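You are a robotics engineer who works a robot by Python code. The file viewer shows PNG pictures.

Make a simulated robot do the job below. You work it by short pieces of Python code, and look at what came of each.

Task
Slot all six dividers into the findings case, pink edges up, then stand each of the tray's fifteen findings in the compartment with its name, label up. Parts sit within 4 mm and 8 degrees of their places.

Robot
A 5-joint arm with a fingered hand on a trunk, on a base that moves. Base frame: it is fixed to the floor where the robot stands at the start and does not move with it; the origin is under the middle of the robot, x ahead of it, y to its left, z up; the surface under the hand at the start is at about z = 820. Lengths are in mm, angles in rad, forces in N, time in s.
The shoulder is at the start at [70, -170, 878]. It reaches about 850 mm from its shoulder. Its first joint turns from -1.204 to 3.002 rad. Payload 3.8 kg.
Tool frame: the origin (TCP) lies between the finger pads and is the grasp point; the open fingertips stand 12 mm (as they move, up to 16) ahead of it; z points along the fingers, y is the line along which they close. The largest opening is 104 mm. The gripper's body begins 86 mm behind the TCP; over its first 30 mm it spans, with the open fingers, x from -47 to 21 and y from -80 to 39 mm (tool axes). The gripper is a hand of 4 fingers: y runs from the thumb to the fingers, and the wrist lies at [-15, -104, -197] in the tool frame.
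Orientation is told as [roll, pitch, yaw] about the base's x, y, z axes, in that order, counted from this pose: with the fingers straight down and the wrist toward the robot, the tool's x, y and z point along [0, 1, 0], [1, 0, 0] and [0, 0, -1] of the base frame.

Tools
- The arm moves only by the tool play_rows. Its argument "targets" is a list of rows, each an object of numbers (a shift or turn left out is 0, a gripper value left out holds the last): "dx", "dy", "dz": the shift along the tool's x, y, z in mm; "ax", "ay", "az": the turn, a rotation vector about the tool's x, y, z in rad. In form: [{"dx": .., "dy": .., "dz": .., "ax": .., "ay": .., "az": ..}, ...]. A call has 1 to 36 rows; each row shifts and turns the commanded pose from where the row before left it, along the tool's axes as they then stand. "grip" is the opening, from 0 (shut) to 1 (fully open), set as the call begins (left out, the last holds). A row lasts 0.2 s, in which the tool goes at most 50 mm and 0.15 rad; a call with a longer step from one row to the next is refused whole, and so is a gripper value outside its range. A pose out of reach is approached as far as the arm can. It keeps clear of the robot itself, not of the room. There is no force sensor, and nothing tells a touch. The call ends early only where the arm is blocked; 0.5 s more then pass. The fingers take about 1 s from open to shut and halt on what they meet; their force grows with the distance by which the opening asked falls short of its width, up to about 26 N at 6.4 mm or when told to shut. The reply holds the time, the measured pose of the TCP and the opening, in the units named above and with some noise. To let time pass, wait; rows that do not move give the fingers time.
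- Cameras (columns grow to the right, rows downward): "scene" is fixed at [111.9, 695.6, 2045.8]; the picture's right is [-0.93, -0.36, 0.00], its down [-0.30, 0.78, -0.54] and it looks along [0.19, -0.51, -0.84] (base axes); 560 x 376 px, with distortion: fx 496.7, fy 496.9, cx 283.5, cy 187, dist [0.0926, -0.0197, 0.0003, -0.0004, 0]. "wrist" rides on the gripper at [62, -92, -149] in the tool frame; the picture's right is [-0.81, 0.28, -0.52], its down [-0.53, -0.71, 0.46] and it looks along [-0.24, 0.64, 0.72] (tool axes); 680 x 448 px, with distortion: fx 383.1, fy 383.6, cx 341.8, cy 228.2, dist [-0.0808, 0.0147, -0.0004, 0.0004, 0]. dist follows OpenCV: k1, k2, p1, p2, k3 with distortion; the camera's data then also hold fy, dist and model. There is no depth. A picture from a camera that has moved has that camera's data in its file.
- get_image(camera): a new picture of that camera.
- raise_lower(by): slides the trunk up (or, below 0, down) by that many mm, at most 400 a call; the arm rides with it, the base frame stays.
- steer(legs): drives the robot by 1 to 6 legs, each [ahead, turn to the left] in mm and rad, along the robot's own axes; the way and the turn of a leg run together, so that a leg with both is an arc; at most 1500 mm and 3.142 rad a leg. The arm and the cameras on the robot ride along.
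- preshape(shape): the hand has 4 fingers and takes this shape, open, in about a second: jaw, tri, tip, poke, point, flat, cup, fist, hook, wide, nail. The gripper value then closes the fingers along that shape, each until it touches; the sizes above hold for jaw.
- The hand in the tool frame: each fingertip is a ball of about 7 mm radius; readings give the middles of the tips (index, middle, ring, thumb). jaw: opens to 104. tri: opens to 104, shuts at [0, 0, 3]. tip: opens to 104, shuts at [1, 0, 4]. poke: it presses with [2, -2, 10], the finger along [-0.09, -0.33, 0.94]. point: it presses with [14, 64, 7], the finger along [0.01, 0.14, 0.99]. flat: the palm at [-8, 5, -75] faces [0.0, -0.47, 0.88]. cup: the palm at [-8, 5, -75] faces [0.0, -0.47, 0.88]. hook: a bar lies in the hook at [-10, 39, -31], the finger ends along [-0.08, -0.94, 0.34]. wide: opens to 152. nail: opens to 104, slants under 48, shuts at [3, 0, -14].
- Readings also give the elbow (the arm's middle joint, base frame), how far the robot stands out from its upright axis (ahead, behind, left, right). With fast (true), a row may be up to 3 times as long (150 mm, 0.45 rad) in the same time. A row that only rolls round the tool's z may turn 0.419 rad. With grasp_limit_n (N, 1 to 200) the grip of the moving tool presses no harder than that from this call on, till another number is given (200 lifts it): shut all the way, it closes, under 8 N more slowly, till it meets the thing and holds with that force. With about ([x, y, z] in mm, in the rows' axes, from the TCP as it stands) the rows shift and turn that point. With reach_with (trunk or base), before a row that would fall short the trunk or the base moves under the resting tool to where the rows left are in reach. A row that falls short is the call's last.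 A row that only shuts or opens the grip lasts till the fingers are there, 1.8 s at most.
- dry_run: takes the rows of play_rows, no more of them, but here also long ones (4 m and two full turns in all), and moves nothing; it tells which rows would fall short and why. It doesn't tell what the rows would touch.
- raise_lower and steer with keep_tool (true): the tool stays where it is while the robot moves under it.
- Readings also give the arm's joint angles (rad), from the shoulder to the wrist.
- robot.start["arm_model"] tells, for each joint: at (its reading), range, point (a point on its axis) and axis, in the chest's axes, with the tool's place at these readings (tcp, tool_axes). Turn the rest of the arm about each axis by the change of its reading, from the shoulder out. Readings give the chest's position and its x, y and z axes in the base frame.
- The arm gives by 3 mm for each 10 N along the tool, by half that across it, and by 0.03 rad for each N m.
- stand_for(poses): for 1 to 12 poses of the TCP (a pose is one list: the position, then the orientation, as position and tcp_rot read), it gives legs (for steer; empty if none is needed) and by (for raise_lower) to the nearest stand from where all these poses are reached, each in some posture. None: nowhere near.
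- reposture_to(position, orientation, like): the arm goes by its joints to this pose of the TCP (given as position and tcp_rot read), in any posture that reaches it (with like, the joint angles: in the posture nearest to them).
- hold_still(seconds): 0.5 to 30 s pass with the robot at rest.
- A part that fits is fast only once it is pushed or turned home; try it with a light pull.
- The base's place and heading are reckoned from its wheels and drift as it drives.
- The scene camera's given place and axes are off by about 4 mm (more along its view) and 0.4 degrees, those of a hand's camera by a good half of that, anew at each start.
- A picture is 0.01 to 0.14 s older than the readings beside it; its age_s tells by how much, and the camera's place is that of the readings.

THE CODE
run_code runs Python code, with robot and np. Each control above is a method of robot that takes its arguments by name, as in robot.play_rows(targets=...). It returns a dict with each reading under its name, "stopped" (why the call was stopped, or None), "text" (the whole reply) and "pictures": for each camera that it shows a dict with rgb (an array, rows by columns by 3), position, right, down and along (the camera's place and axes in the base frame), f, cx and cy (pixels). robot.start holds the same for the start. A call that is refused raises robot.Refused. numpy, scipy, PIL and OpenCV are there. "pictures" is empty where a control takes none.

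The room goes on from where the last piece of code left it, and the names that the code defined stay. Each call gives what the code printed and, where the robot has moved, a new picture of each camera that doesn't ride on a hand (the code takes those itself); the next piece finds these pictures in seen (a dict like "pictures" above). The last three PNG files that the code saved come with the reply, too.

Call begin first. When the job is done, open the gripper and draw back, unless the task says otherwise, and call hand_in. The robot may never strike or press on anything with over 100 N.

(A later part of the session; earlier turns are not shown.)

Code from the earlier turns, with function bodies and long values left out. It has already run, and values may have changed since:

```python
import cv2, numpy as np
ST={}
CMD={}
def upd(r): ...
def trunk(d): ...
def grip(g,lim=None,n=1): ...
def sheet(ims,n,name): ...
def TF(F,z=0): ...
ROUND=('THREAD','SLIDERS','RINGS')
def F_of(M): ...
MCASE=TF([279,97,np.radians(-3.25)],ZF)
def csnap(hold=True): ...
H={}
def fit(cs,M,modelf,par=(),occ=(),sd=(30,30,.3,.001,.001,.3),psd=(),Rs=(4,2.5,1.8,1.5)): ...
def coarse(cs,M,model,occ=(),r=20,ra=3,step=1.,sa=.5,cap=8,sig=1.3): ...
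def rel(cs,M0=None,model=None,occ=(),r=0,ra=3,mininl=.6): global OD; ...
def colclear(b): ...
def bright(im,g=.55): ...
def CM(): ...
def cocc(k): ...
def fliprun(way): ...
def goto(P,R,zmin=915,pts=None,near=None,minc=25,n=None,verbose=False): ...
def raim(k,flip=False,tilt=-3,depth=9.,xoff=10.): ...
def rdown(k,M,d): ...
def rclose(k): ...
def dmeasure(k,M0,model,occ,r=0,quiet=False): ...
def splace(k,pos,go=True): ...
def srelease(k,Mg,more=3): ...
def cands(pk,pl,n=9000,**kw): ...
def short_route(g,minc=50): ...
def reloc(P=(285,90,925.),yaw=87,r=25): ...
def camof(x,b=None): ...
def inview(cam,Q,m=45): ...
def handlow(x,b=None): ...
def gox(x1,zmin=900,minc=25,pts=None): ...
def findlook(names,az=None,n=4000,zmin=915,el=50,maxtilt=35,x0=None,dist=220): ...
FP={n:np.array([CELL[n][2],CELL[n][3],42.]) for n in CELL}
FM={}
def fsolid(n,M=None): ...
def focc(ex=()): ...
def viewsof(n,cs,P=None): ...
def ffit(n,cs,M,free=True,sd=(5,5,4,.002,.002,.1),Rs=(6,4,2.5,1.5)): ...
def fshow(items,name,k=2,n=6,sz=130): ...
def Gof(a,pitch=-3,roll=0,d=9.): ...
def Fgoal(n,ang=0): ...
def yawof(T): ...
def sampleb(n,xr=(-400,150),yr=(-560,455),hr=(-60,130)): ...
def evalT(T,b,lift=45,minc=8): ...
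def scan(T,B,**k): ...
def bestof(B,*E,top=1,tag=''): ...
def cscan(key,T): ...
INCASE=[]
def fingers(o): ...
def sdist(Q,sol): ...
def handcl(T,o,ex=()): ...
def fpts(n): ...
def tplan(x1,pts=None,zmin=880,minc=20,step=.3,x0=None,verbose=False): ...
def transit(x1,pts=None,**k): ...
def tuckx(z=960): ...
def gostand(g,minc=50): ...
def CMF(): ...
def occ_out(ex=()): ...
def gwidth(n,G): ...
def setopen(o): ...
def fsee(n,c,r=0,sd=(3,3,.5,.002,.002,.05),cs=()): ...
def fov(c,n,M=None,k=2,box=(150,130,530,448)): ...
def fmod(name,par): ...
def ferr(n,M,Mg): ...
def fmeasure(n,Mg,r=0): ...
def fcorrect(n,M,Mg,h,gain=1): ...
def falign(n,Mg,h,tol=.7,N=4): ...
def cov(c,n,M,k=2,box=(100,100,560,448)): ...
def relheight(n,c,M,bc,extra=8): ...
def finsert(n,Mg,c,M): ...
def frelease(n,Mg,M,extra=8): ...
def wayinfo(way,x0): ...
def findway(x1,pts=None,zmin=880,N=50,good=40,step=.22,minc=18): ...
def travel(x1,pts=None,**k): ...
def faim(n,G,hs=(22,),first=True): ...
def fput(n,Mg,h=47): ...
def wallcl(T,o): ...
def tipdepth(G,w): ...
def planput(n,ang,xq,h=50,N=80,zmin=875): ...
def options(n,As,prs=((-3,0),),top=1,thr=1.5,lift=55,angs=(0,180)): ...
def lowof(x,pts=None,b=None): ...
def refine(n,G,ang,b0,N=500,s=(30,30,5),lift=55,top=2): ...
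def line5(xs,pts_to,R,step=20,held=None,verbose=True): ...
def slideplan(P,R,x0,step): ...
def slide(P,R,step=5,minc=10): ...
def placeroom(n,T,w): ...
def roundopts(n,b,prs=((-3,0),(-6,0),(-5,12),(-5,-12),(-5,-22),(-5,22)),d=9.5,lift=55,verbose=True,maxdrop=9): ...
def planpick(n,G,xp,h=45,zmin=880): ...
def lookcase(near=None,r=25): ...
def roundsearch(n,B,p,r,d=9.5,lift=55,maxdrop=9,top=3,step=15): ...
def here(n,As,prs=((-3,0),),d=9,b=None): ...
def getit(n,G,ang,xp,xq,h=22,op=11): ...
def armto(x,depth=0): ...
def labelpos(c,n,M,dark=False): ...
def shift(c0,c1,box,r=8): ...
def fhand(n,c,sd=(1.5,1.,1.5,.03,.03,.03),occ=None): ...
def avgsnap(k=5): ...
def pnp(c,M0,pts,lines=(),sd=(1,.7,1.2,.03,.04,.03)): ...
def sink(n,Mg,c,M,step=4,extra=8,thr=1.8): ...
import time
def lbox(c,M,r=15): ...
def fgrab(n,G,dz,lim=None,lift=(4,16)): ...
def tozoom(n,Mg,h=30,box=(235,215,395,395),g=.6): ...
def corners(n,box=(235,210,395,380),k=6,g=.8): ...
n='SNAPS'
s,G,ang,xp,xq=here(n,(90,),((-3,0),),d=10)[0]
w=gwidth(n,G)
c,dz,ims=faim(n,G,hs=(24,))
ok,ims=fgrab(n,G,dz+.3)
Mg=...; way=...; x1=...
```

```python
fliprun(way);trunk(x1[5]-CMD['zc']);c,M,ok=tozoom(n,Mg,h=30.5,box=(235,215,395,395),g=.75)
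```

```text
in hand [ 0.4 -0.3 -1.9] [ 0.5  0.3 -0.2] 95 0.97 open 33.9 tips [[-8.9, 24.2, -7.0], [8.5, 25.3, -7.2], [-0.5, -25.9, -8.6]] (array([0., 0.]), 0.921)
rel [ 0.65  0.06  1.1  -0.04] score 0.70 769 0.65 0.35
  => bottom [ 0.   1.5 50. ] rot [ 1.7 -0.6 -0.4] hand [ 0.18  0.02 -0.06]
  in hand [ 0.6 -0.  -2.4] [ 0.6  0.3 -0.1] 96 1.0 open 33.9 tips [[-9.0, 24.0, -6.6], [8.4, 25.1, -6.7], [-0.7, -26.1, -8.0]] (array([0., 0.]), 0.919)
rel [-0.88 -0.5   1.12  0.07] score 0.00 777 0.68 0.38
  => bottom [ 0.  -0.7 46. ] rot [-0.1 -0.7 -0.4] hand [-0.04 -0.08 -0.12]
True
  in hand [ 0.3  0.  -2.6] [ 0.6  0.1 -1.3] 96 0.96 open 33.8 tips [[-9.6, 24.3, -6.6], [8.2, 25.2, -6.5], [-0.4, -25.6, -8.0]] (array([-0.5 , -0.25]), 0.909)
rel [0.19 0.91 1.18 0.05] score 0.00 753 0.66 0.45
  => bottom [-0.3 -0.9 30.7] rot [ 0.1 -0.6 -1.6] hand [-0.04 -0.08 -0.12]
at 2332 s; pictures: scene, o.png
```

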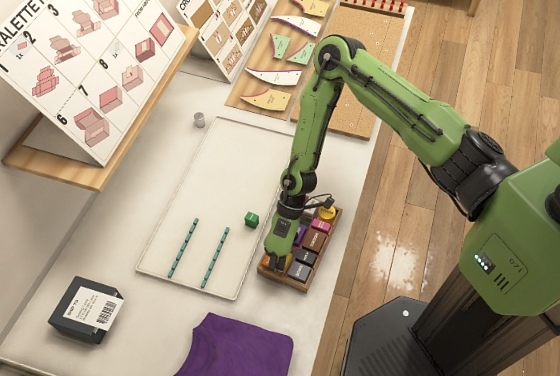

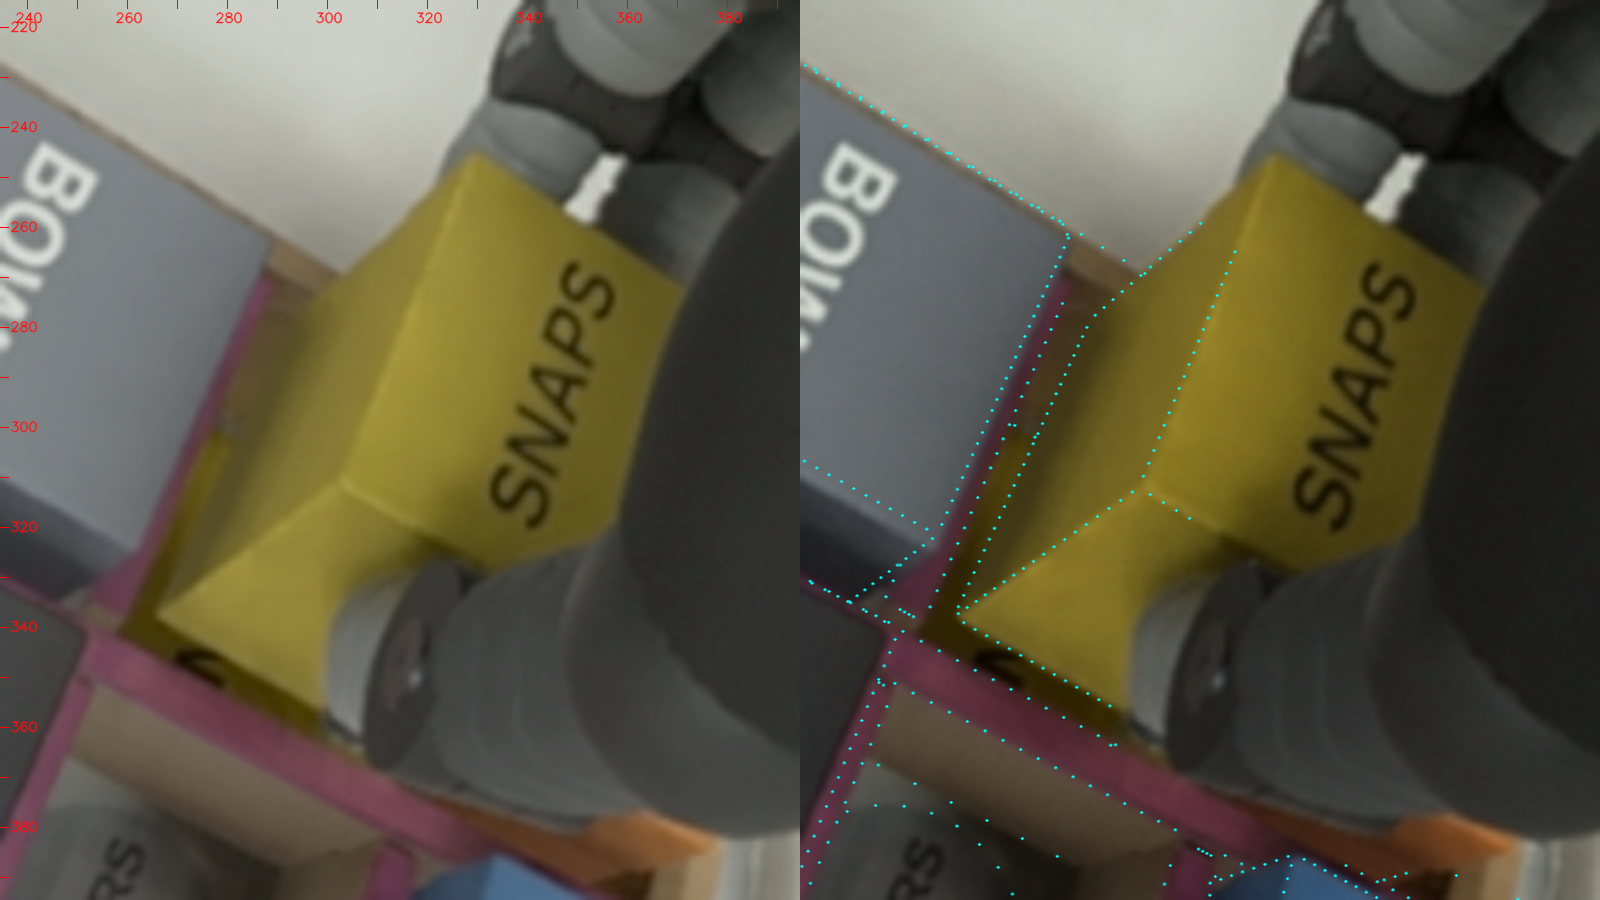

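```python
H['ref']=(c,(332,272,358,318));c,M,ok=sink(n,Mg,c,M,thr=2.6);print(ok);ims=[bright(cov(c,n,M),.7)]
if ok: c,M=frelease(n,Mg,M,extra=8);H['anchor']=None;H['ref']=None;ims+=[bright(cov(c,n,M),.7)];trunk(18)
sheet(ims,2,'o.png')
```

```text
release height 3.2
  in hand [ 0.2  0.2 -2.6] [ 0.5 -0.4 -1.4] 96 0.92 open 33.4 tips [[-9.6, 24.1, -6.4], [8.2, 25.0, -6.5], [-0.3, -25.8, -7.9]] (array([-0.25, -0.25]), 0.995)
rel [ 0.73 -0.17  1.17  0.08] score 0.00 742 0.67 0.47
  => bottom [ 0.1 -0.7 26.8] rot [-0.  -1.3 -1.7] hand [-0.04 -0.08 -0.12]
  in hand [ 0.2 -0.  -2.5] [0.9 2.  0.4] 99 0.77 open 33.5 tips [[-8.6, 24.5, -7.1], [9.2, 24.9, -6.5], [-0.1, -24.6, -7.2]] (array([0.5 , 0.25]), 0.989)
rel [-0.66  0.22  0.96 -0.03] score 0.00 730 0.6 0.47
  => bottom [-1.4 -0.7 22.7] rot [0.3 1.1 0. ] hand [ 0.02  0.03 -0.06]
  in hand [ 0.1  0.  -2.4] [1.3 2.7 0.6] 53 0.74 open 33.5 tips [[-8.3, 24.5, -7.5], [9.5, 24.8, -6.6], [-0.0, -24.7, -7.1]] (array([0.5 , 0.25]), 0.989)
rel [ 0.26 -0.44  1.27 -0.06] score 0.00 714 0.57 0.51
  => bottom [-2.2  0.4 18.5] rot [0.7 1.8 0.3] hand [ 0.02  0.03 -0.17]
  in hand [-0.1  0.1 -2.1] [1.3 2.5 1.2] 47 0.66 open 33.5 tips [[-7.9, 24.5, -7.7], [9.9, 24.7, -6.9], [-0.1, -24.8, -7.4]] (array([0.5 , 0.25]), 0.989)
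rel [0.02 0.13 1.8  0.01] score 0.00 670 0.57 0.35
  => bottom [-1.9 -0.  11. ] rot [0.6 1.6 0.9] hand [ 0.02 -0.03 -0.  ]
  in hand [ 0.2 -0.1 -2.2] [0.7 1.3 1.6] 39 0.79 open 32.9 tips [[-9.2, 24.3, -7.8], [9.6, 24.8, -6.8], [0.9, -25.2, -8.8]] (array([0.5, 0. ]), 0.951)
rel [ 0.17 -0.49  1.22  0.07] score 0.00 642 0.57 0.45
  => bottom [-1.  -0.5  3.6] rot [0.1 0.5 1.3] hand [ 0.02 -0.03 -0.  ]
True
 released 45.4 [ 29.9  29.8 -31.9]
rel [-0.39  0.37  1.21 -0.08] score 0.00 704 0.67 0.34
 sits [ 1.  -0.5  0.3] [ 0.5 -0.4  1.2] 0.85 79
at 2344 s; pictures: scene, o.png
```

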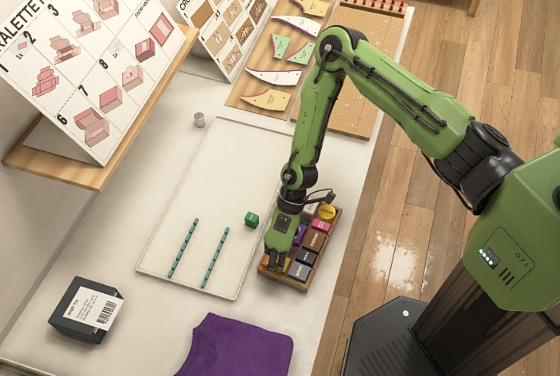

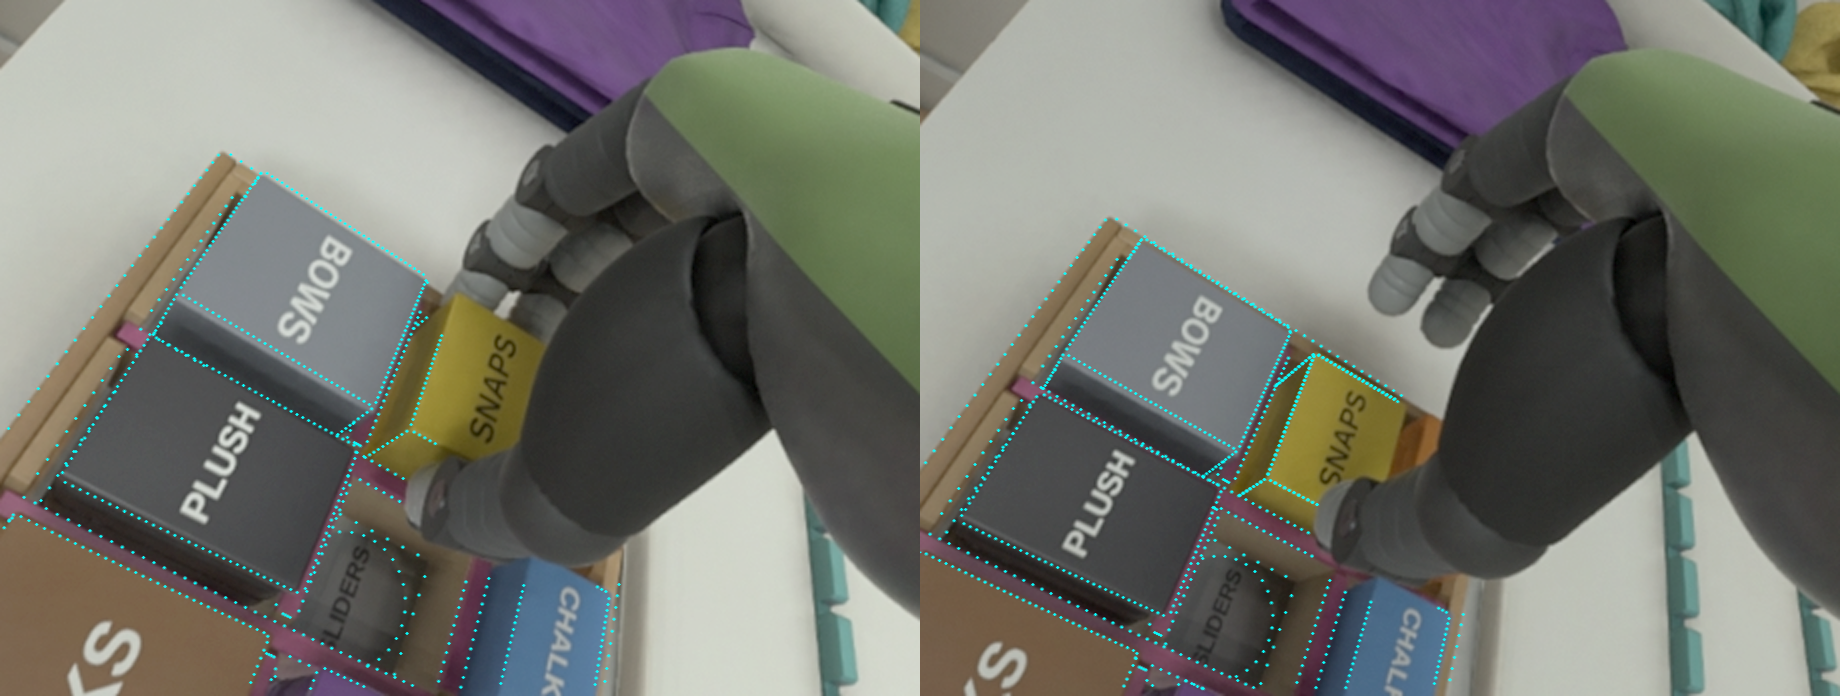

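```python
o=here('NEEDLES',(0,90,180,270),((-3,0),(0,0),(-3,-10),(-3,10)),d=9)
print(FM['SLIDERS'].round(2))
B=[b for b in sampleb(900,xr=(-250,150),yr=(-560,200),hr=(-30,130)) if colclear(b)>35];print(len(B))
t0=time.time();RS={}
for p,r in ((-5,-12),(-12,0),(-5,-22)):
    RS[p,r]=roundsearch('SLIDERS',B,p,r,lift=35,maxdrop=17,step=20);print(time.time()-t0)
```

```text
NEEDLES 0 -3 -10 0 2.83 2.79 [  -0.2    0.7    1.7   -1.3    1.2 1357.3] [  -0.8    1.     2.3   -1.5    1.6 1291.9] m 0.70 0.18 (23.6, 'table') drop 19.0
NEEDLES 90 -3 0 0 3.15 2.71 [  -0.9    1.7    1.5    0.5    1.2 1276.1] [  -1.1    1.4    1.7    0.3    0.8 1361.3] m 0.22 0.09 (23.8, 'table') drop 19.0
NEEDLES 90 0 0 0 3.11 2.60 [  -1.     1.7    1.5    0.5    1.2 1278.7] [  -1.1    1.4    1.7    0.2    0.9 1360.7] m 0.19 0.07 (24.8, 'table') drop 18.0
NEEDLES 90 -3 -10 0 3.19 2.97 [  -0.9    1.6    1.6    0.3    1.  1296.6] [  -1.     1.2    1.7    0.1    0.6 1378.4] m 0.26 0.14 (23.8, 'table') drop 19.0
NEEDLES 270 0 0 180 2.39 2.60 [   0.3    0.5    1.    -1.8    2.3 1406.1] [  -1.1    1.4    1.7    0.2    0.9 1360.7] m 0.18 0.07 (24.8, 'table') drop 18.0
[[   1.    -0.    -0.   719.3]
 [   0.     1.     0.  -181.5]
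 [   0.    -0.     1.   861.5]
 [   0.     0.     0.     1. ]]
888
SLIDERS -5 -12 2.59 [-139. -101.   74.] pick a40 [  -0.9    1.4    0.5    0.5    1.7 1229.8] m0.27 c46 | place a120 drop 19 [  -0.9    1.5    2.    -0.1    0.9 1284.7] m0.26
SLIDERS -5 -12 2.59 [-140. -207.   88.] pick a40 [  -0.9    1.2    0.4    0.5    1.8 1251.3] m0.25 c46 | place a120 drop 19 [  -0.8    1.5    1.8   -0.1    1.  1304.1] m0.30
SLIDERS -5 -12 2.59 [-141. -193.   85.] pick a40 [  -0.9    1.3    0.5    0.4    1.8 1249.3] m0.24 c46 | place a120 drop 19 [  -0.8    1.5    1.9   -0.1    1.  1285.4] m0.31
11.824254512786865
SLIDERS -12 0 2.53 [-128. -140.   83.] pick a20 [  -0.6    1.1    0.3    0.4    1.8 1300.6] m0.30 c64 | place a120 drop 22 [  -0.9    1.4    1.8    0.2    1.  1306.3] m0.27
SLIDERS -12 0 2.52 [-139. -101.   74.] pick a20 [  -0.7    1.3    0.5    0.3    1.9 1260.8] m0.42 c64 | place a120 drop 22 [  -0.9    1.5    1.9    0.2    1.  1276.4] m0.27
SLIDERS -12 0 2.51 [-103. -130.   78.] pick a20 [  -0.5    1.1    0.5    0.3    1.7 1343.6] m0.44 c64 | place a120 drop 22 [  -0.9    1.5    1.9    0.1    1.  1277.8] m0.28
24.322569847106934
SLIDERS -5 -22 2.59 [ -86. -512.  116.] pick a60 [  -0.9    1.2    0.3    0.3    1.7 1258.6] m0.23 c45 | place a120 drop 19 [  -0.8    1.7    1.5   -0.2    1.4 1239.2] m0.32
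SLIDERS -5 -22 2.59 [ -91. -515.  116.] pick a60 [  -0.9    1.2    0.3    0.4    1.8 1244.9] m0.21 c45 | place a120 drop 19 [  -0.8    1.7    1.4   -0.2    1.4 1240.7] m0.33
SLIDERS -5 -22 2.59 [-111. -465.  108.] pick a60 [  -0.9    1.2    0.4    0.4    1.7 1247.7] m0.24 c45 | place a120 drop 19 [  -0.8    1.7    1.6   -0.2    1.4 1227.3] m0.35
34.377211570739746
at 2344 s; pictures: none, as the robot has not moved
```

```python
for g in ((-140,-195,85),(-110,-250,88),(-100,-200,84)):
    b=np.array([g[0],g[1],np.radians(g[2])]);print(g,colclear(b))
    o=here('NEEDLES',(90,),((-1.5,0),),d=8.5,b=b)
    ro=roundopts('SLIDERS',b,((-3,-6),(-3,-12),(-6,0),(-5,-12)),lift=35,maxdrop=20)
```

```text
(-140, -195, 85) 184.0781087693414
NEEDLES 90 -1.5 0 0 3.19 3.08 [  -0.9    1.5    1.5    0.1    1.5 1328.6] [  -0.9    1.1    1.9   -0.3    1.1 1371. ] m 0.25 0.24 (25.0, 'table') drop 17.0
SLIDERS -3 -6 pick a40 2.12 [  -1.     1.3    0.3    0.7    1.9 1209.1] m0.20 c33 | place a130 2.66 drop 18 [  -0.9    1.7    1.8    0.2    1.1 1278.8] m0.24
SLIDERS -3 -12 pick a40 2.56 [  -1.     1.3    0.5    0.4    1.9 1242.3] m0.18 c39 | place a130 2.63 drop 19 [  -0.9    1.6    1.9    0.     0.9 1284.1] m0.26
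SLIDERS -6 0 pick a20 2.61 [  -1.     1.3    0.5    0.3    2.2 1249.7] m0.17 c48 | place a130 2.63 drop 18 [  -0.9    1.7    1.7    0.3    1.1 1268.5] m0.25
SLIDERS -5 -12 pick a40 2.72 [  -0.9    1.3    0.5    0.4    1.8 1252. ] m0.25 c46 | place a130 2.65 drop 18 [  -0.9    1.6    1.8    0.1    0.9 1284.8] m0.28
(-110, -250, 88) 152.91230638618734
NEEDLES 90 -1.5 0 0 3.20 3.02 [  -0.9    1.5    1.6   -0.1    1.6 1312.5] [  -0.9    1.3    2.    -0.5    1.3 1333.6] m 0.25 0.26 (25.0, 'table') drop 17.0
SLIDERS -3 -6 pick a40 2.57 [  -0.9    1.3    0.6    0.4    1.9 1279.2] m0.23 c33 | place a130 2.63 drop 18 [  -0.9    1.8    1.8    0.1    1.2 1250.1] m0.29
SLIDERS -3 -12 pick a40 2.81 [  -1.     1.3    0.7    0.2    1.9 1292.9] m0.19 c39 | place a130 2.61 drop 19 [  -0.8    1.7    1.9   -0.1    1.1 1253.3] m0.31
SLIDERS -6 0 pick a20 2.79 [  -1.     1.3    0.7    0.1    2.2 1296.6] m0.18 c48 | place a130 2.60 drop 18 [  -0.8    1.8    1.8    0.3    1.3 1240.8] m0.31
SLIDERS -5 -12 pick a40 2.88 [  -0.9    1.2    0.7    0.2    1.8 1303.5] m0.27 c46 | place a130 2.63 drop 18 [  -0.8    1.7    1.9   -0.     1.1 1253.7] m0.33
(-100, -200, 84) 145.7110892622989
NEEDLES 90 -1.5 0 0 3.20 3.00 [  -0.9    1.5    1.7   -0.1    1.5 1324.9] [  -0.9    1.2    2.1   -0.5    1.1 1344.3] m 0.25 0.24 (25.0, 'table') drop 17.0
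SLIDERS -3 -6 pick a30 2.68 [  -1.     1.3    0.7    0.2    2.  1302.7] m0.18 c36 | place a130 2.64 drop 18 [  -0.9    1.8    1.9    0.     1.1 1259.7] m0.26
SLIDERS -3 -12 pick a40 2.87 [  -0.9    1.2    0.7    0.2    1.7 1310.9] m0.25 c39 | place a140 2.61 drop 19 [  -0.9    1.7    1.9    0.1    0.9 1260.1] m0.27
SLIDERS -6 0 pick a20 2.89 [  -0.9    1.2    0.7    0.1    2.1 1315.7] m0.26 c47 | place a130 2.62 drop 18 [  -0.9    1.7    1.9    0.2    1.2 1253.2] m0.28
SLIDERS -5 -12 pick a40 2.87 [  -0.8    1.2    0.7    0.2    1.6 1322.1] m0.34 c46 | place a130 2.62 drop 18 [  -0.9    1.6    2.    -0.1    1.  1262.5] m0.30
at 2344 s; pictures: none, as the robot has not moved
```

```python
gostand((-105,-215,85),50);n='NEEDLES';c=lookcase(near=np.array([-.9,1.2,2.1,-.5,1.1,1344]))
s,G,ang,xp,xq=here(n,(90,),((-1.5,0),),d=8.5)[0];w=gwidth(n,G);print(tipdepth(G,w))
x1,way=planpick(n,G,xp,zmin=882)
```

```text
[[0.0, 0.94], [-351.58, 0.0], [0.0, -0.33]] [ 89. 108.]
tcp [251.483  83.506 958.9  ] rpy [  0.2   0.1 123.9] open 45.6 base [-104.9 -204.3   85. ] q [  -0.993    1.634    2.058   -0.133    1.131 1395.8  ] t 2354.2
 way: clear 203 tilt 3 len 0.2 n=2
rel [1.08 5.38 0.47 0.74] score 0.83 2186 0.66 0.43
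tcp [333.356 101.195 922.   ] rpy [-0.1 -3.2 94.3] open 45.6 base [-109.7 -205.2   84.3] q [  -0.881    1.435    1.925   -0.295    1.365 1371.9  ] t 2357.5
NEEDLES 90 -1.5 0 0 3.20 3.02 [  -0.9    1.5    1.6   -0.1    1.5 1321.9] [  -0.9    1.2    2.    -0.4    1.2 1345.7] m 0.25 0.24 (25.0, 'table') drop 17.0
[8.3 8.3 8.1]
[  -0.9     1.48    1.64   -0.06    1.48 1366.88] 177
 way: clear 180 tilt 2 len 0.3 n=2
[([379, 98, 913], 181), ([424, 94, 911], 181)]
at 2357 s; pictures: scene
```

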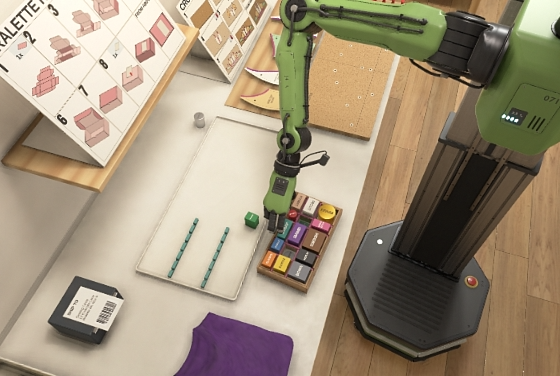

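```python
setopen(w+13);fliprun(way);trunk(x1[5]-CMD['zc']);c,dz,ims=faim(n,G,hs=(22,));print(dz,handcl(FM[n]@G,w+13,[n]),FM[n][2,3]);sheet(ims,2,'w.png')
```

```text
open 36.7 gap 36.9 [[9.1, 24.8, 4.1], [-8.4, 25.0, 4.2], [0.3, -26.6, 2.8]]
 see NEEDLES [ 0.  -0.1  0.1 -0. ] 0.85 131 [0.148 0.214 0.006]
 see NEEDLES [-0.  -0.3  0.3 -0.2] 0.88 114 [0.157 0.234 0.006]
 aim [  0.4  -0.2 -22.7] [[-9.6, 24.9, 14.3], [7.9, 25.2, 14.2], [-0.5, -26.4, 14.2]]
22.69741235379206 (25.3, 'table') 867.5463577216433
at 2364 s; pictures: scene, w.png
```

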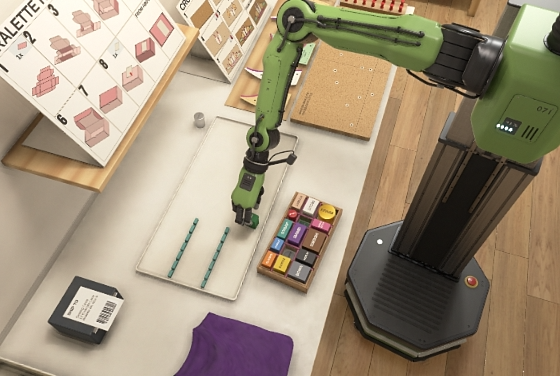

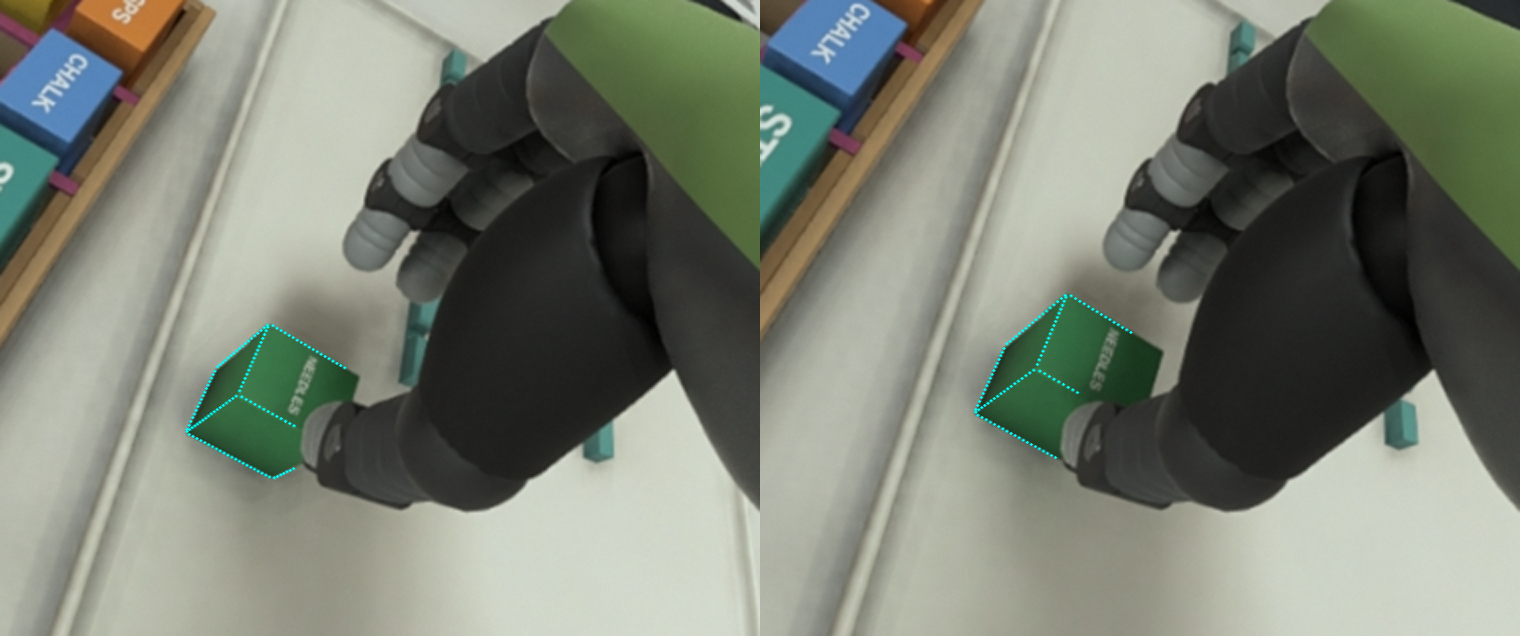

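```python
ok,ims=fgrab(n,G,dz);print(ok);sheet(ims,2,'w.png')
if ok: Mg,x1,way=planput(n,ang,xq,h=52,zmin=876)
```

```text
in hand [ 0.5 -0.3  0.4] [-0.1 -0.  -0.7] 82 0.78 open 36.7 tips [[-9.9, 25.0, -8.8], [7.6, 25.5, -8.9], [-0.5, -26.3, -8.9]] 
  in hand [ 1.1 -0.8  0.1] [ 0.6 -0.1  0.3] 72 0.86 open 20.2 tips [[-10.0, 16.8, -9.1], [8.0, 18.0, -8.4], [-1.3, -17.3, -8.6]] 
  in hand [ 1.2 -0.9 -0. ] [ 0.6 -0.1  0.6] 72 0.89 open 20.3 tips [[-10.0, 16.9, -8.9], [8.0, 18.0, -8.2], [-1.5, -17.2, -8.5]] (array([0.  , 0.25]), 0.987)
  in hand [ 1.2 -0.8 -0.1] [ 0.7 -0.1  0.4] 72 0.9 open 20.3 tips [[-10.1, 16.8, -8.8], [7.9, 17.9, -8.1], [-1.4, -17.3, -8.3]] (array([0.  , 0.25]), 0.988)
True
[  -0.92    1.23    2.06   -0.46    1.2  1392.7 ]
 way: clear 178 tilt 1 len 0.4 n=2
[([355, 69, 937], 207), ([287, 48, 938], 209)]
at 2374 s; pictures: scene, w.png
```

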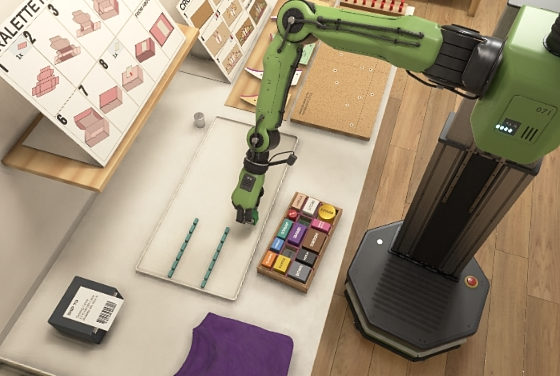

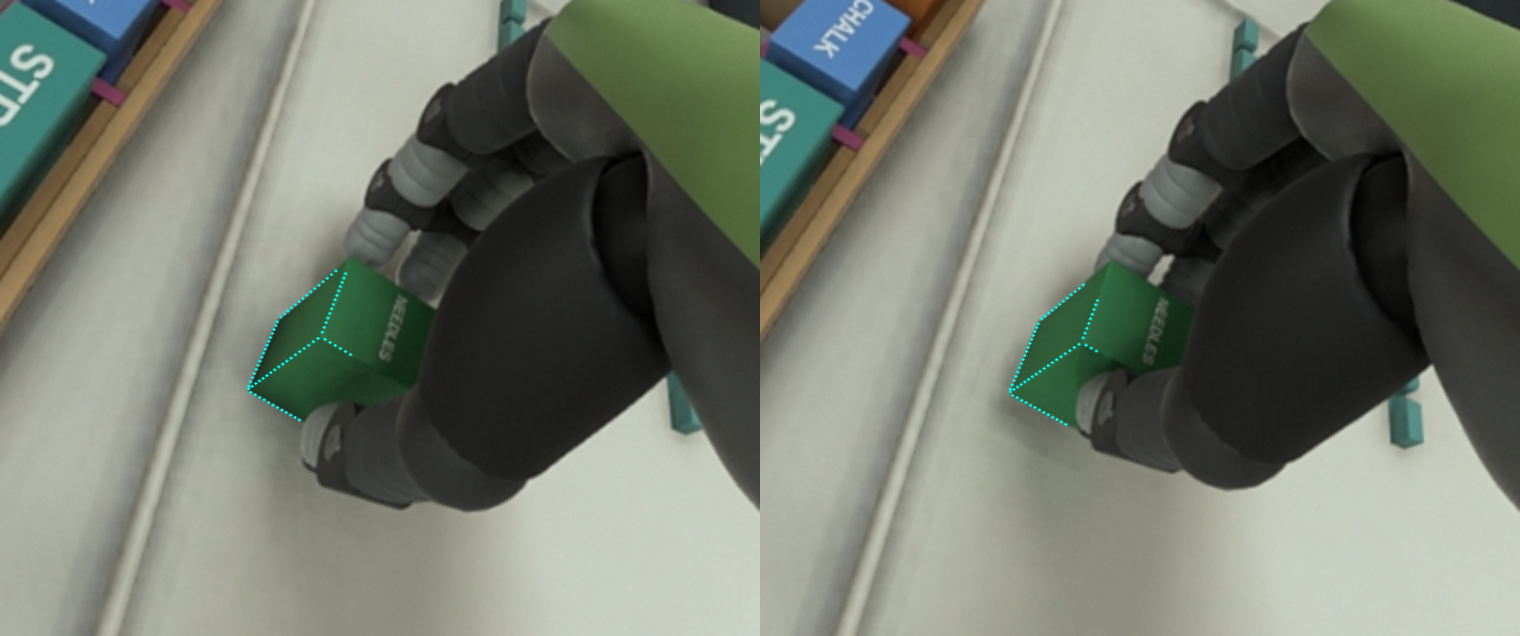

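```python
fliprun(way);trunk(x1[5]-CMD['zc']);c,M,ok=tozoom(n,Mg,h=30.5,box=(235,225,395,385),g=.6)
```

```text
in hand [ 0.6 -1.  -0.3] [ 0.1 -0.5 -0.1] 73 0.9 open 20.2 tips [[-9.7, 16.9, -8.4], [7.6, 17.0, -7.1], [-0.7, -17.1, -8.3]] (array([-1.,  0.]), 0.947)
rel [ 0.62 -0.64  0.87  0.01] score 0.79 1551 0.66 0.45
  => bottom [-0.6  0.6 50.9] rot [-0.5 -0.5 -0.5] hand [ 0.06  0.11 -0.1 ]
True
  in hand [ 1.  -0.9 -0.1] [ 0.4 -0.1  1. ] 76 0.93 open 20.1 tips [[-9.7, 17.0, -8.7], [8.8, 18.1, -8.2], [0.3, -16.8, -7.8]] (array([-0.25,  0.  ]), 0.942)
rel [-0.53 -0.01  0.25 -0.02] score 0.00 1423 0.63 0.46
  => bottom [-0.6  0.9 31.1] rot [-0.2 -0.1  0.6] hand [ 0.05 -0.   -0.1 ]
at 2381 s; pictures: scene, o.png
```

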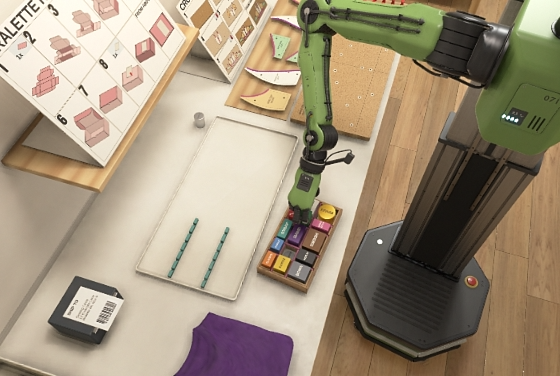

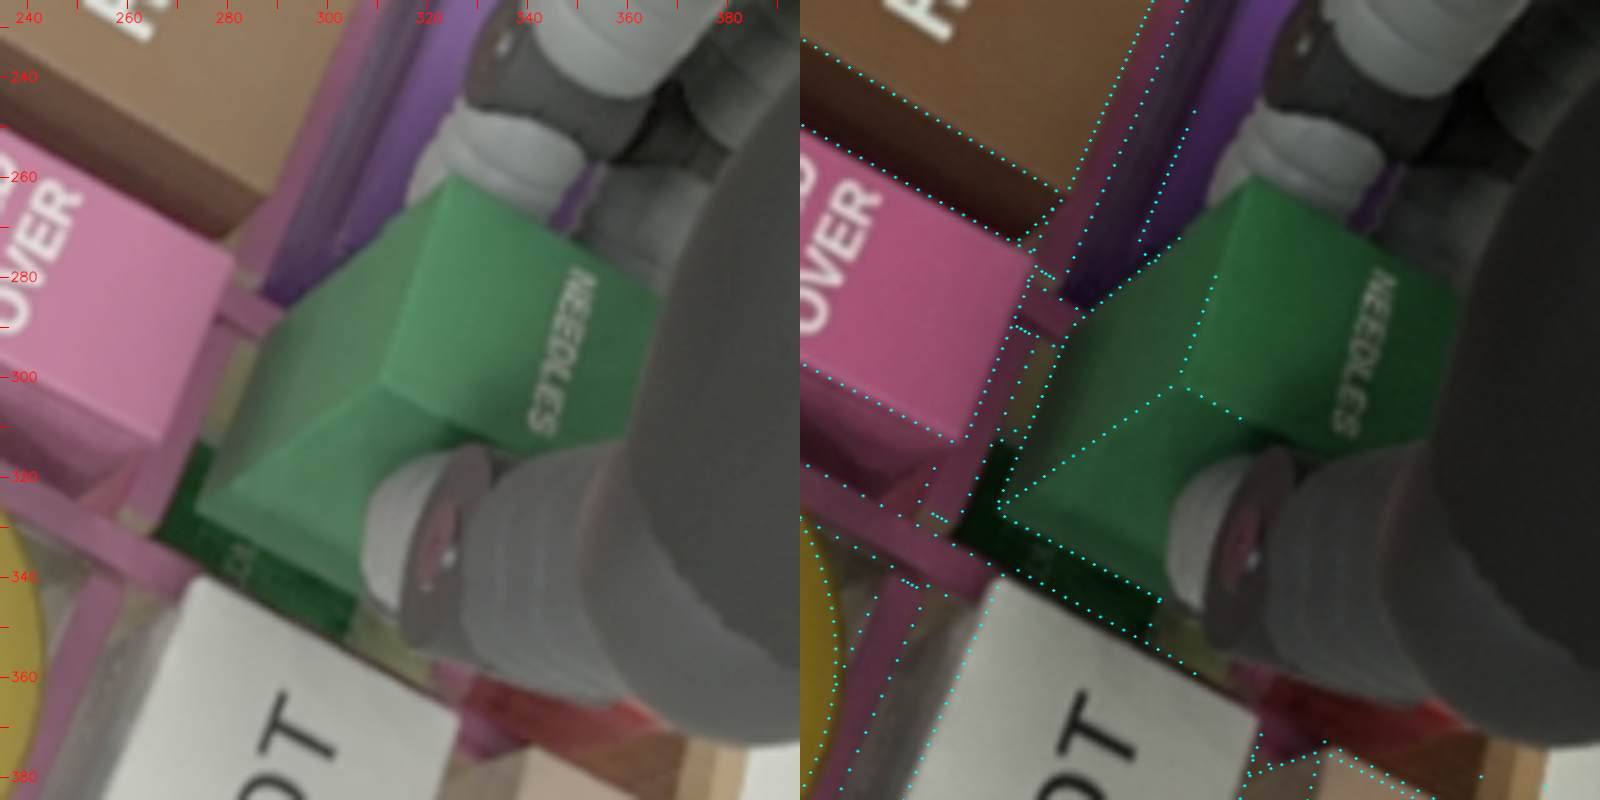

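```python
H['anchor']=H['Mt'].copy();H['ref']=(c,(338,277,357,310));c,M,ok=sink(n,Mg,c,M,thr=2.6,extra=6);print(ok);ims=[bright(cov(c,n,M),.7)];sheet(ims,2,'o.png')
```

```text
release height 17.1
  in hand [ 0.8 -0.8 -0.1] [ 0.4 -0.1  0.9] 73 0.88 open 20.1 tips [[-9.6, 17.0, -8.7], [9.0, 18.0, -8.1], [-1.2, -16.6, -8.0]] (array([-0.5,  0. ]), 0.977)
rel [ 0.42 -0.19  0.87 -0.02] score 0.00 1406 0.63 0.45
  => bottom [-0.4  0.8 27. ] rot [-0.2 -0.1  0.6] hand [ 0.05 -0.   -0.1 ]
  in hand [ 0.8 -0.8 -0.1] [ 0.4 -0.1  0.9] 74 0.77 open 20.1 tips [[-9.6, 16.9, -8.8], [9.0, 18.0, -8.2], [-1.2, -16.7, -8.0]] (array([-0.5,  0. ]), 0.977)
rel [-0.37  0.33  1.14 -0.06] score 0.00 1380 0.62 0.48
  => bottom [-1.2  0.5 22.8] rot [-0.1  0.   0.6] hand [ 0.05 -0.   -0.1 ]
  in hand [ 0.9 -0.8 -0.1] [ 0.4 -0.1  0.9] 60 0.82 open 20.1 tips [[-9.6, 17.0, -8.7], [8.9, 18.0, -8.2], [-1.3, -16.6, -8.0]] (array([-0.5,  0. ]), 0.976)
rel [ 0.16 -0.13  0.86  0.07] score 0.00 1367 0.62 0.48
  => bottom [-0.5  0.3 18.9] rot [-0.2  0.   0.6] hand [ 0.05 -0.   -0.1 ]
  in hand [ 0.9 -0.8 -0.1] [ 0.4 -0.1  0.9] 40 0.78 open 20.1 tips [[-9.6, 17.0, -8.7], [8.9, 18.0, -8.2], [-1.3, -16.6, -8.0]] (array([-0.5 , -0.25]), 0.976)
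rel [-0.76 -0.09  1.1   0.05] score 0.00 1362 0.62 0.46
  => bottom [-0.4  0.3 16.9] rot [-0.3 -0.1  0.6] hand [ 0.06  0.11 -0.1 ]
True
at 2386 s; pictures: scene, o.png
```

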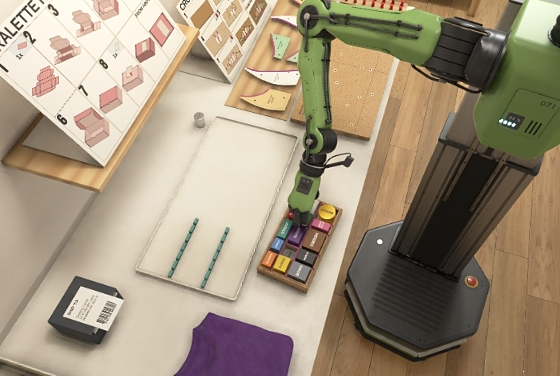

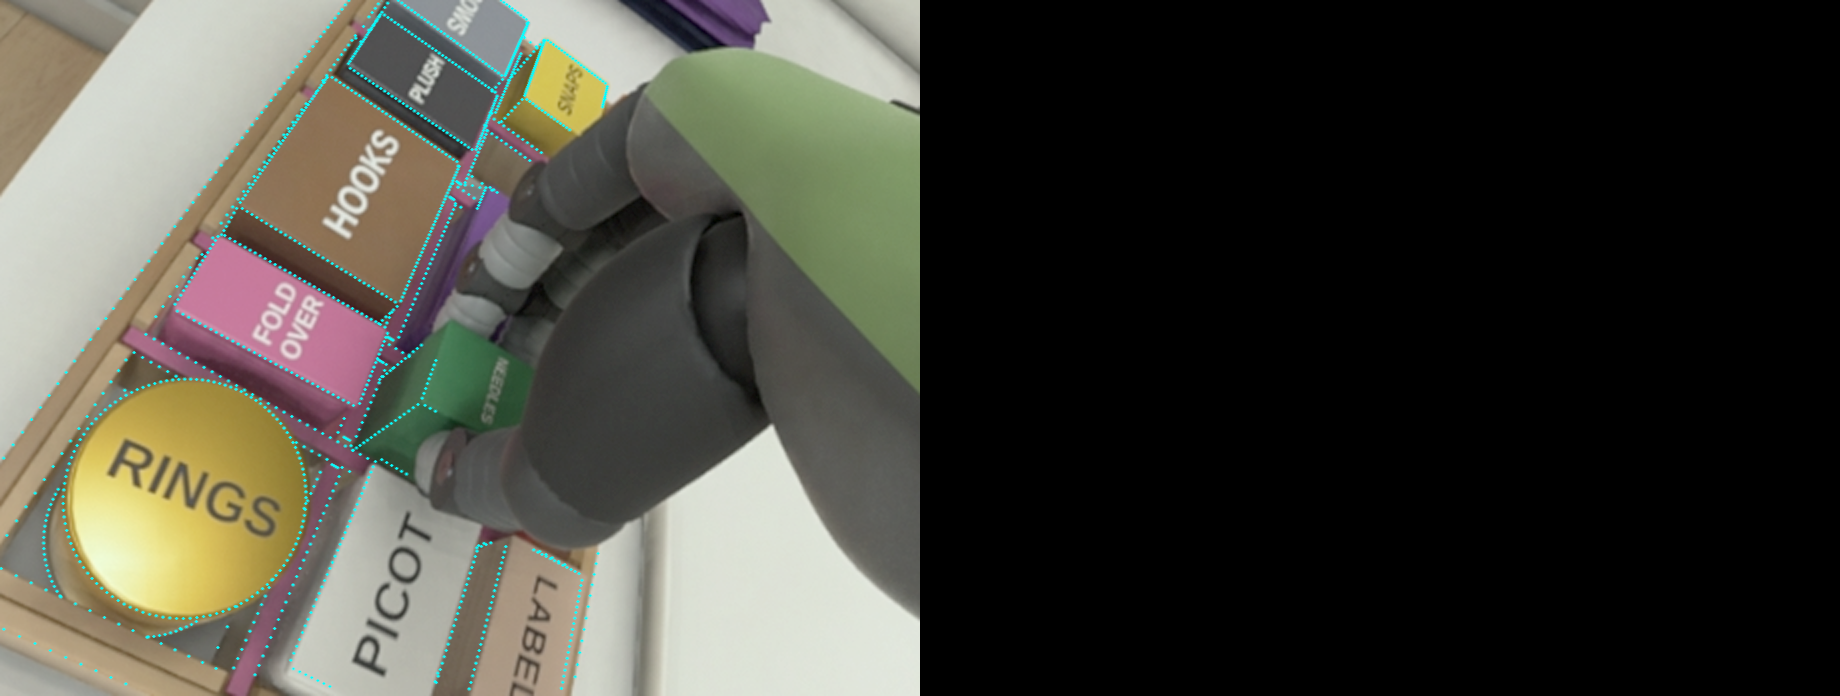

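```python
cr=c;box=H['ref'][1]
grip((w-9.5)/104,lim=1,n=3)
for i in range(4):
    upd(robot.hold_still(seconds=1.));c=csnap(hold=False);print(ST['opening'],shift(cr,c,box,r=22),np.array(ST['fingertips'])[[0,1,3]].tolist())
sheet([bright(cov(c,n,M),.7)],2,'o.png')
```

```text
20.3 (array([-1.5,  0. ]), 0.976) [[8.6, 17.4, 5.1], [-7.8, 18.0, 4.5], [0.0, -18.8, 2.4]]
20.3 (array([-1.5,  0. ]), 0.973) [[8.6, 17.4, 5.1], [-7.8, 18.0, 4.5], [0.0, -18.8, 2.4]]
20.3 (array([-1.5,  0. ]), 0.976) [[8.6, 17.4, 5.1], [-7.8, 18.0, 4.5], [0.0, -18.8, 2.4]]
20.3 (array([-1.5,  0. ]), 0.975) [[8.6, 17.4, 5.1], [-7.8, 18.0, 4.5], [0.0, -18.8, 2.4]]
at 2392 s; pictures: scene, o.png
```

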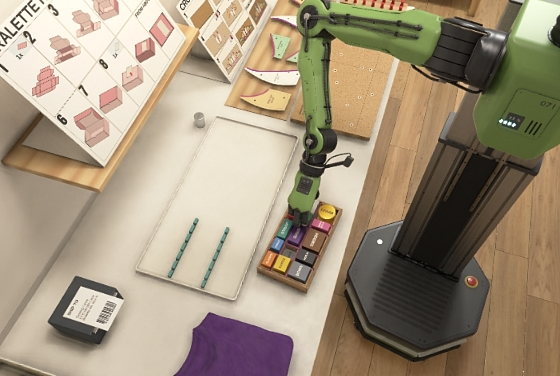

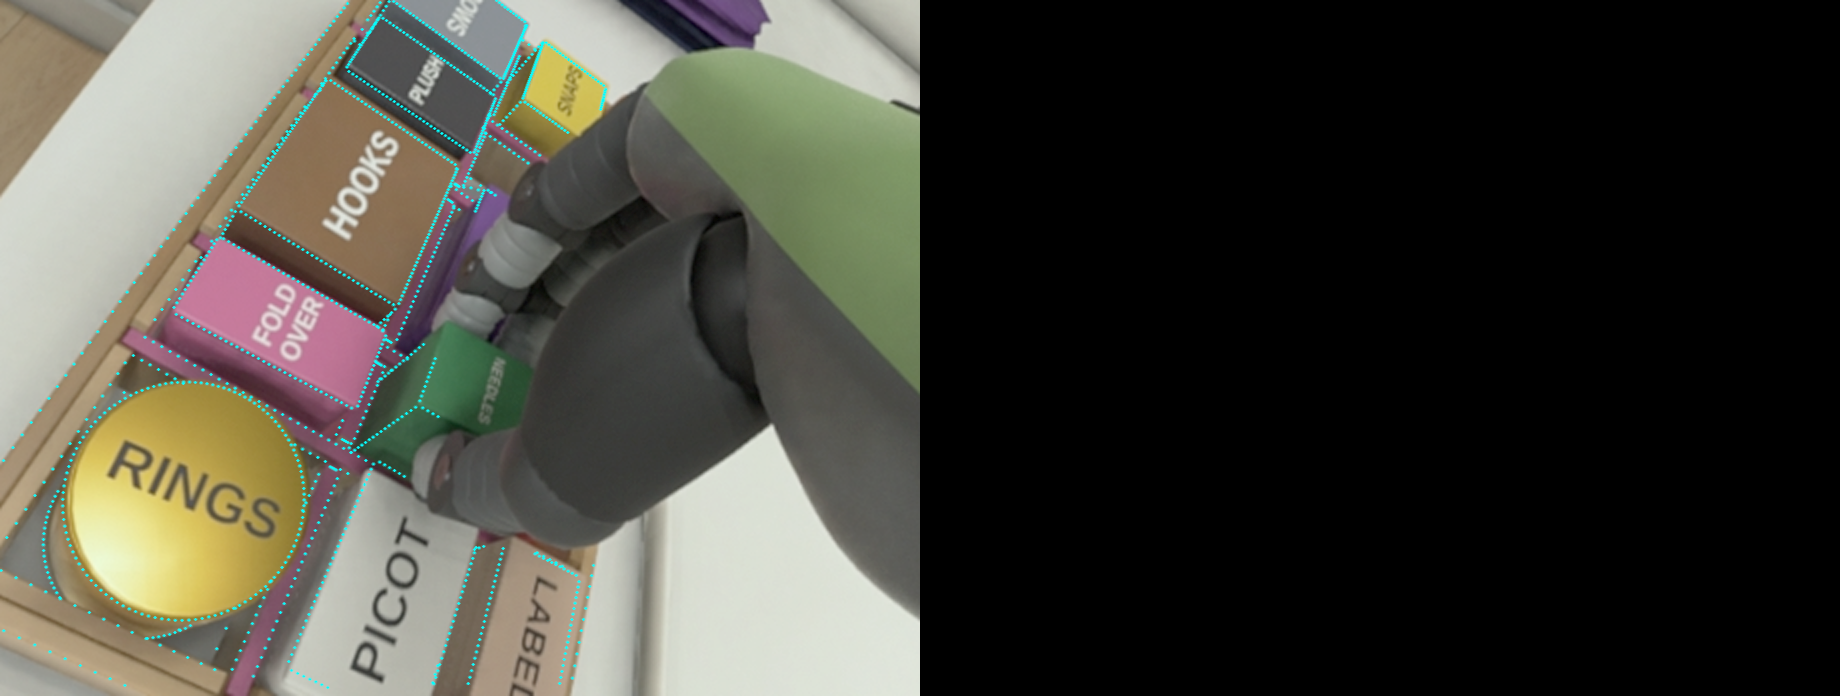

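```python
trunk(1.5);grip((w+3.5)/104,lim=8,n=5);c=csnap();print(ST['opening'],np.array(ST['fingertips'])[[0,1,3]].tolist());ims=[bright(cov(c,n,Mg),.7)];sheet(ims,2,'o.png')
```

```text
27.2 [[8.5, 21.7, 3.7], [-8.1, 21.1, 4.1], [-0.2, -24.2, 2.1]]
at 2395 s; pictures: scene, o.png
```

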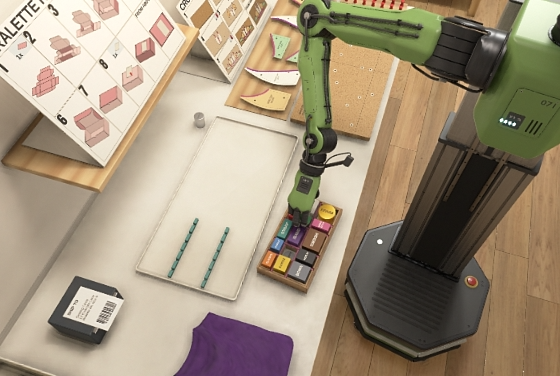

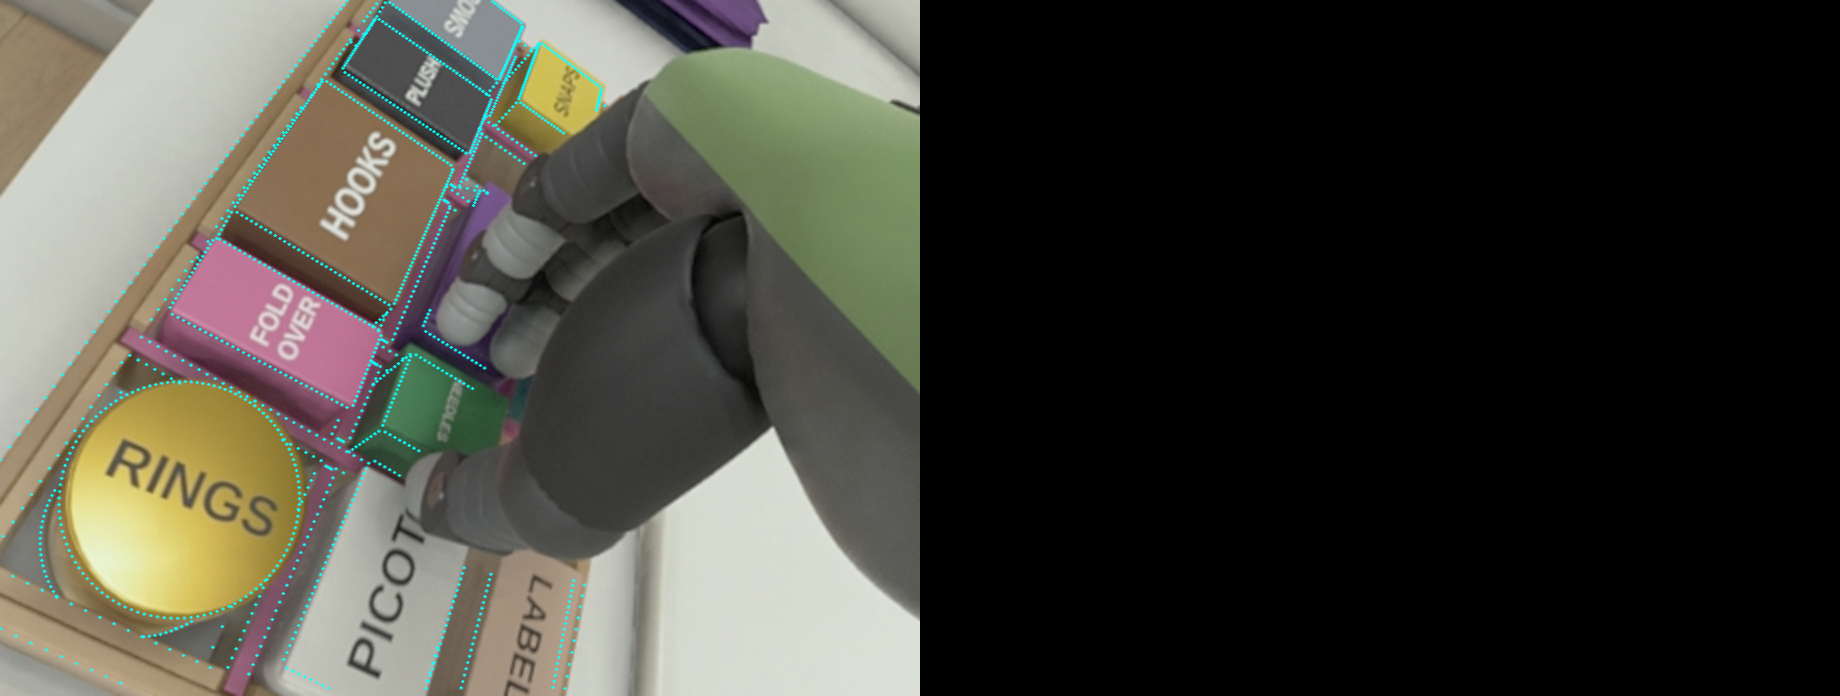

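```python
H['anchor']=None;H['ref']=None
trunk(10);trunk(25);c=csnap();FM[n]=Mg
c=rel([c],MCASE,CMF(),occ_out([n])+[fsolid(n,Mg)],mininl=.45)[0]
def sits(m,cs,sd=(1.5,1.5,.5,.01,.01,.03)):
    Mg=Fgoal(m,0);M,s=coarse(cs,Mg,fmod(m,FP[m]),focc([m])+cocc(''),r=2.5,ra=0 if m in ROUND else 4,step=.5,sa=1)
    M,_,inf=fit(cs,M,fmod(m,FP[m]),occ=focc([m])+cocc(''),sd=sd,Rs=(3,2,1.5));print(m,' sits',*[a.round(1) for a in ferr(m,M,Mg)],inf['inl'],inf['n']);return M
M=sits(n,[c]);FM[n]=TF(F_of(M),Mg[2,3]);INCASE.append(n)
for m in ('PICOT','BAND'): sits(m,[c])
sheet([bright(cov(c,n,M),.7)],2,'o.png');trunk(15)
```

```text
rel [ 0.58 -0.12  1.   -0.08] score 0.00 1537 0.64 0.48
NEEDLES  sits [-2.   1.5  0.1] [0.5 0.1 1.9] 0.81 75
PICOT  sits [-1.2 -1.8 -0.3] [0.  0.5 0.5] 1.0 82
BAND  sits [ 0.4 -0.7 -0. ] [ 0.  -0.1 -1.1] 0.83 69
at 2398 s; pictures: scene, o.png
```

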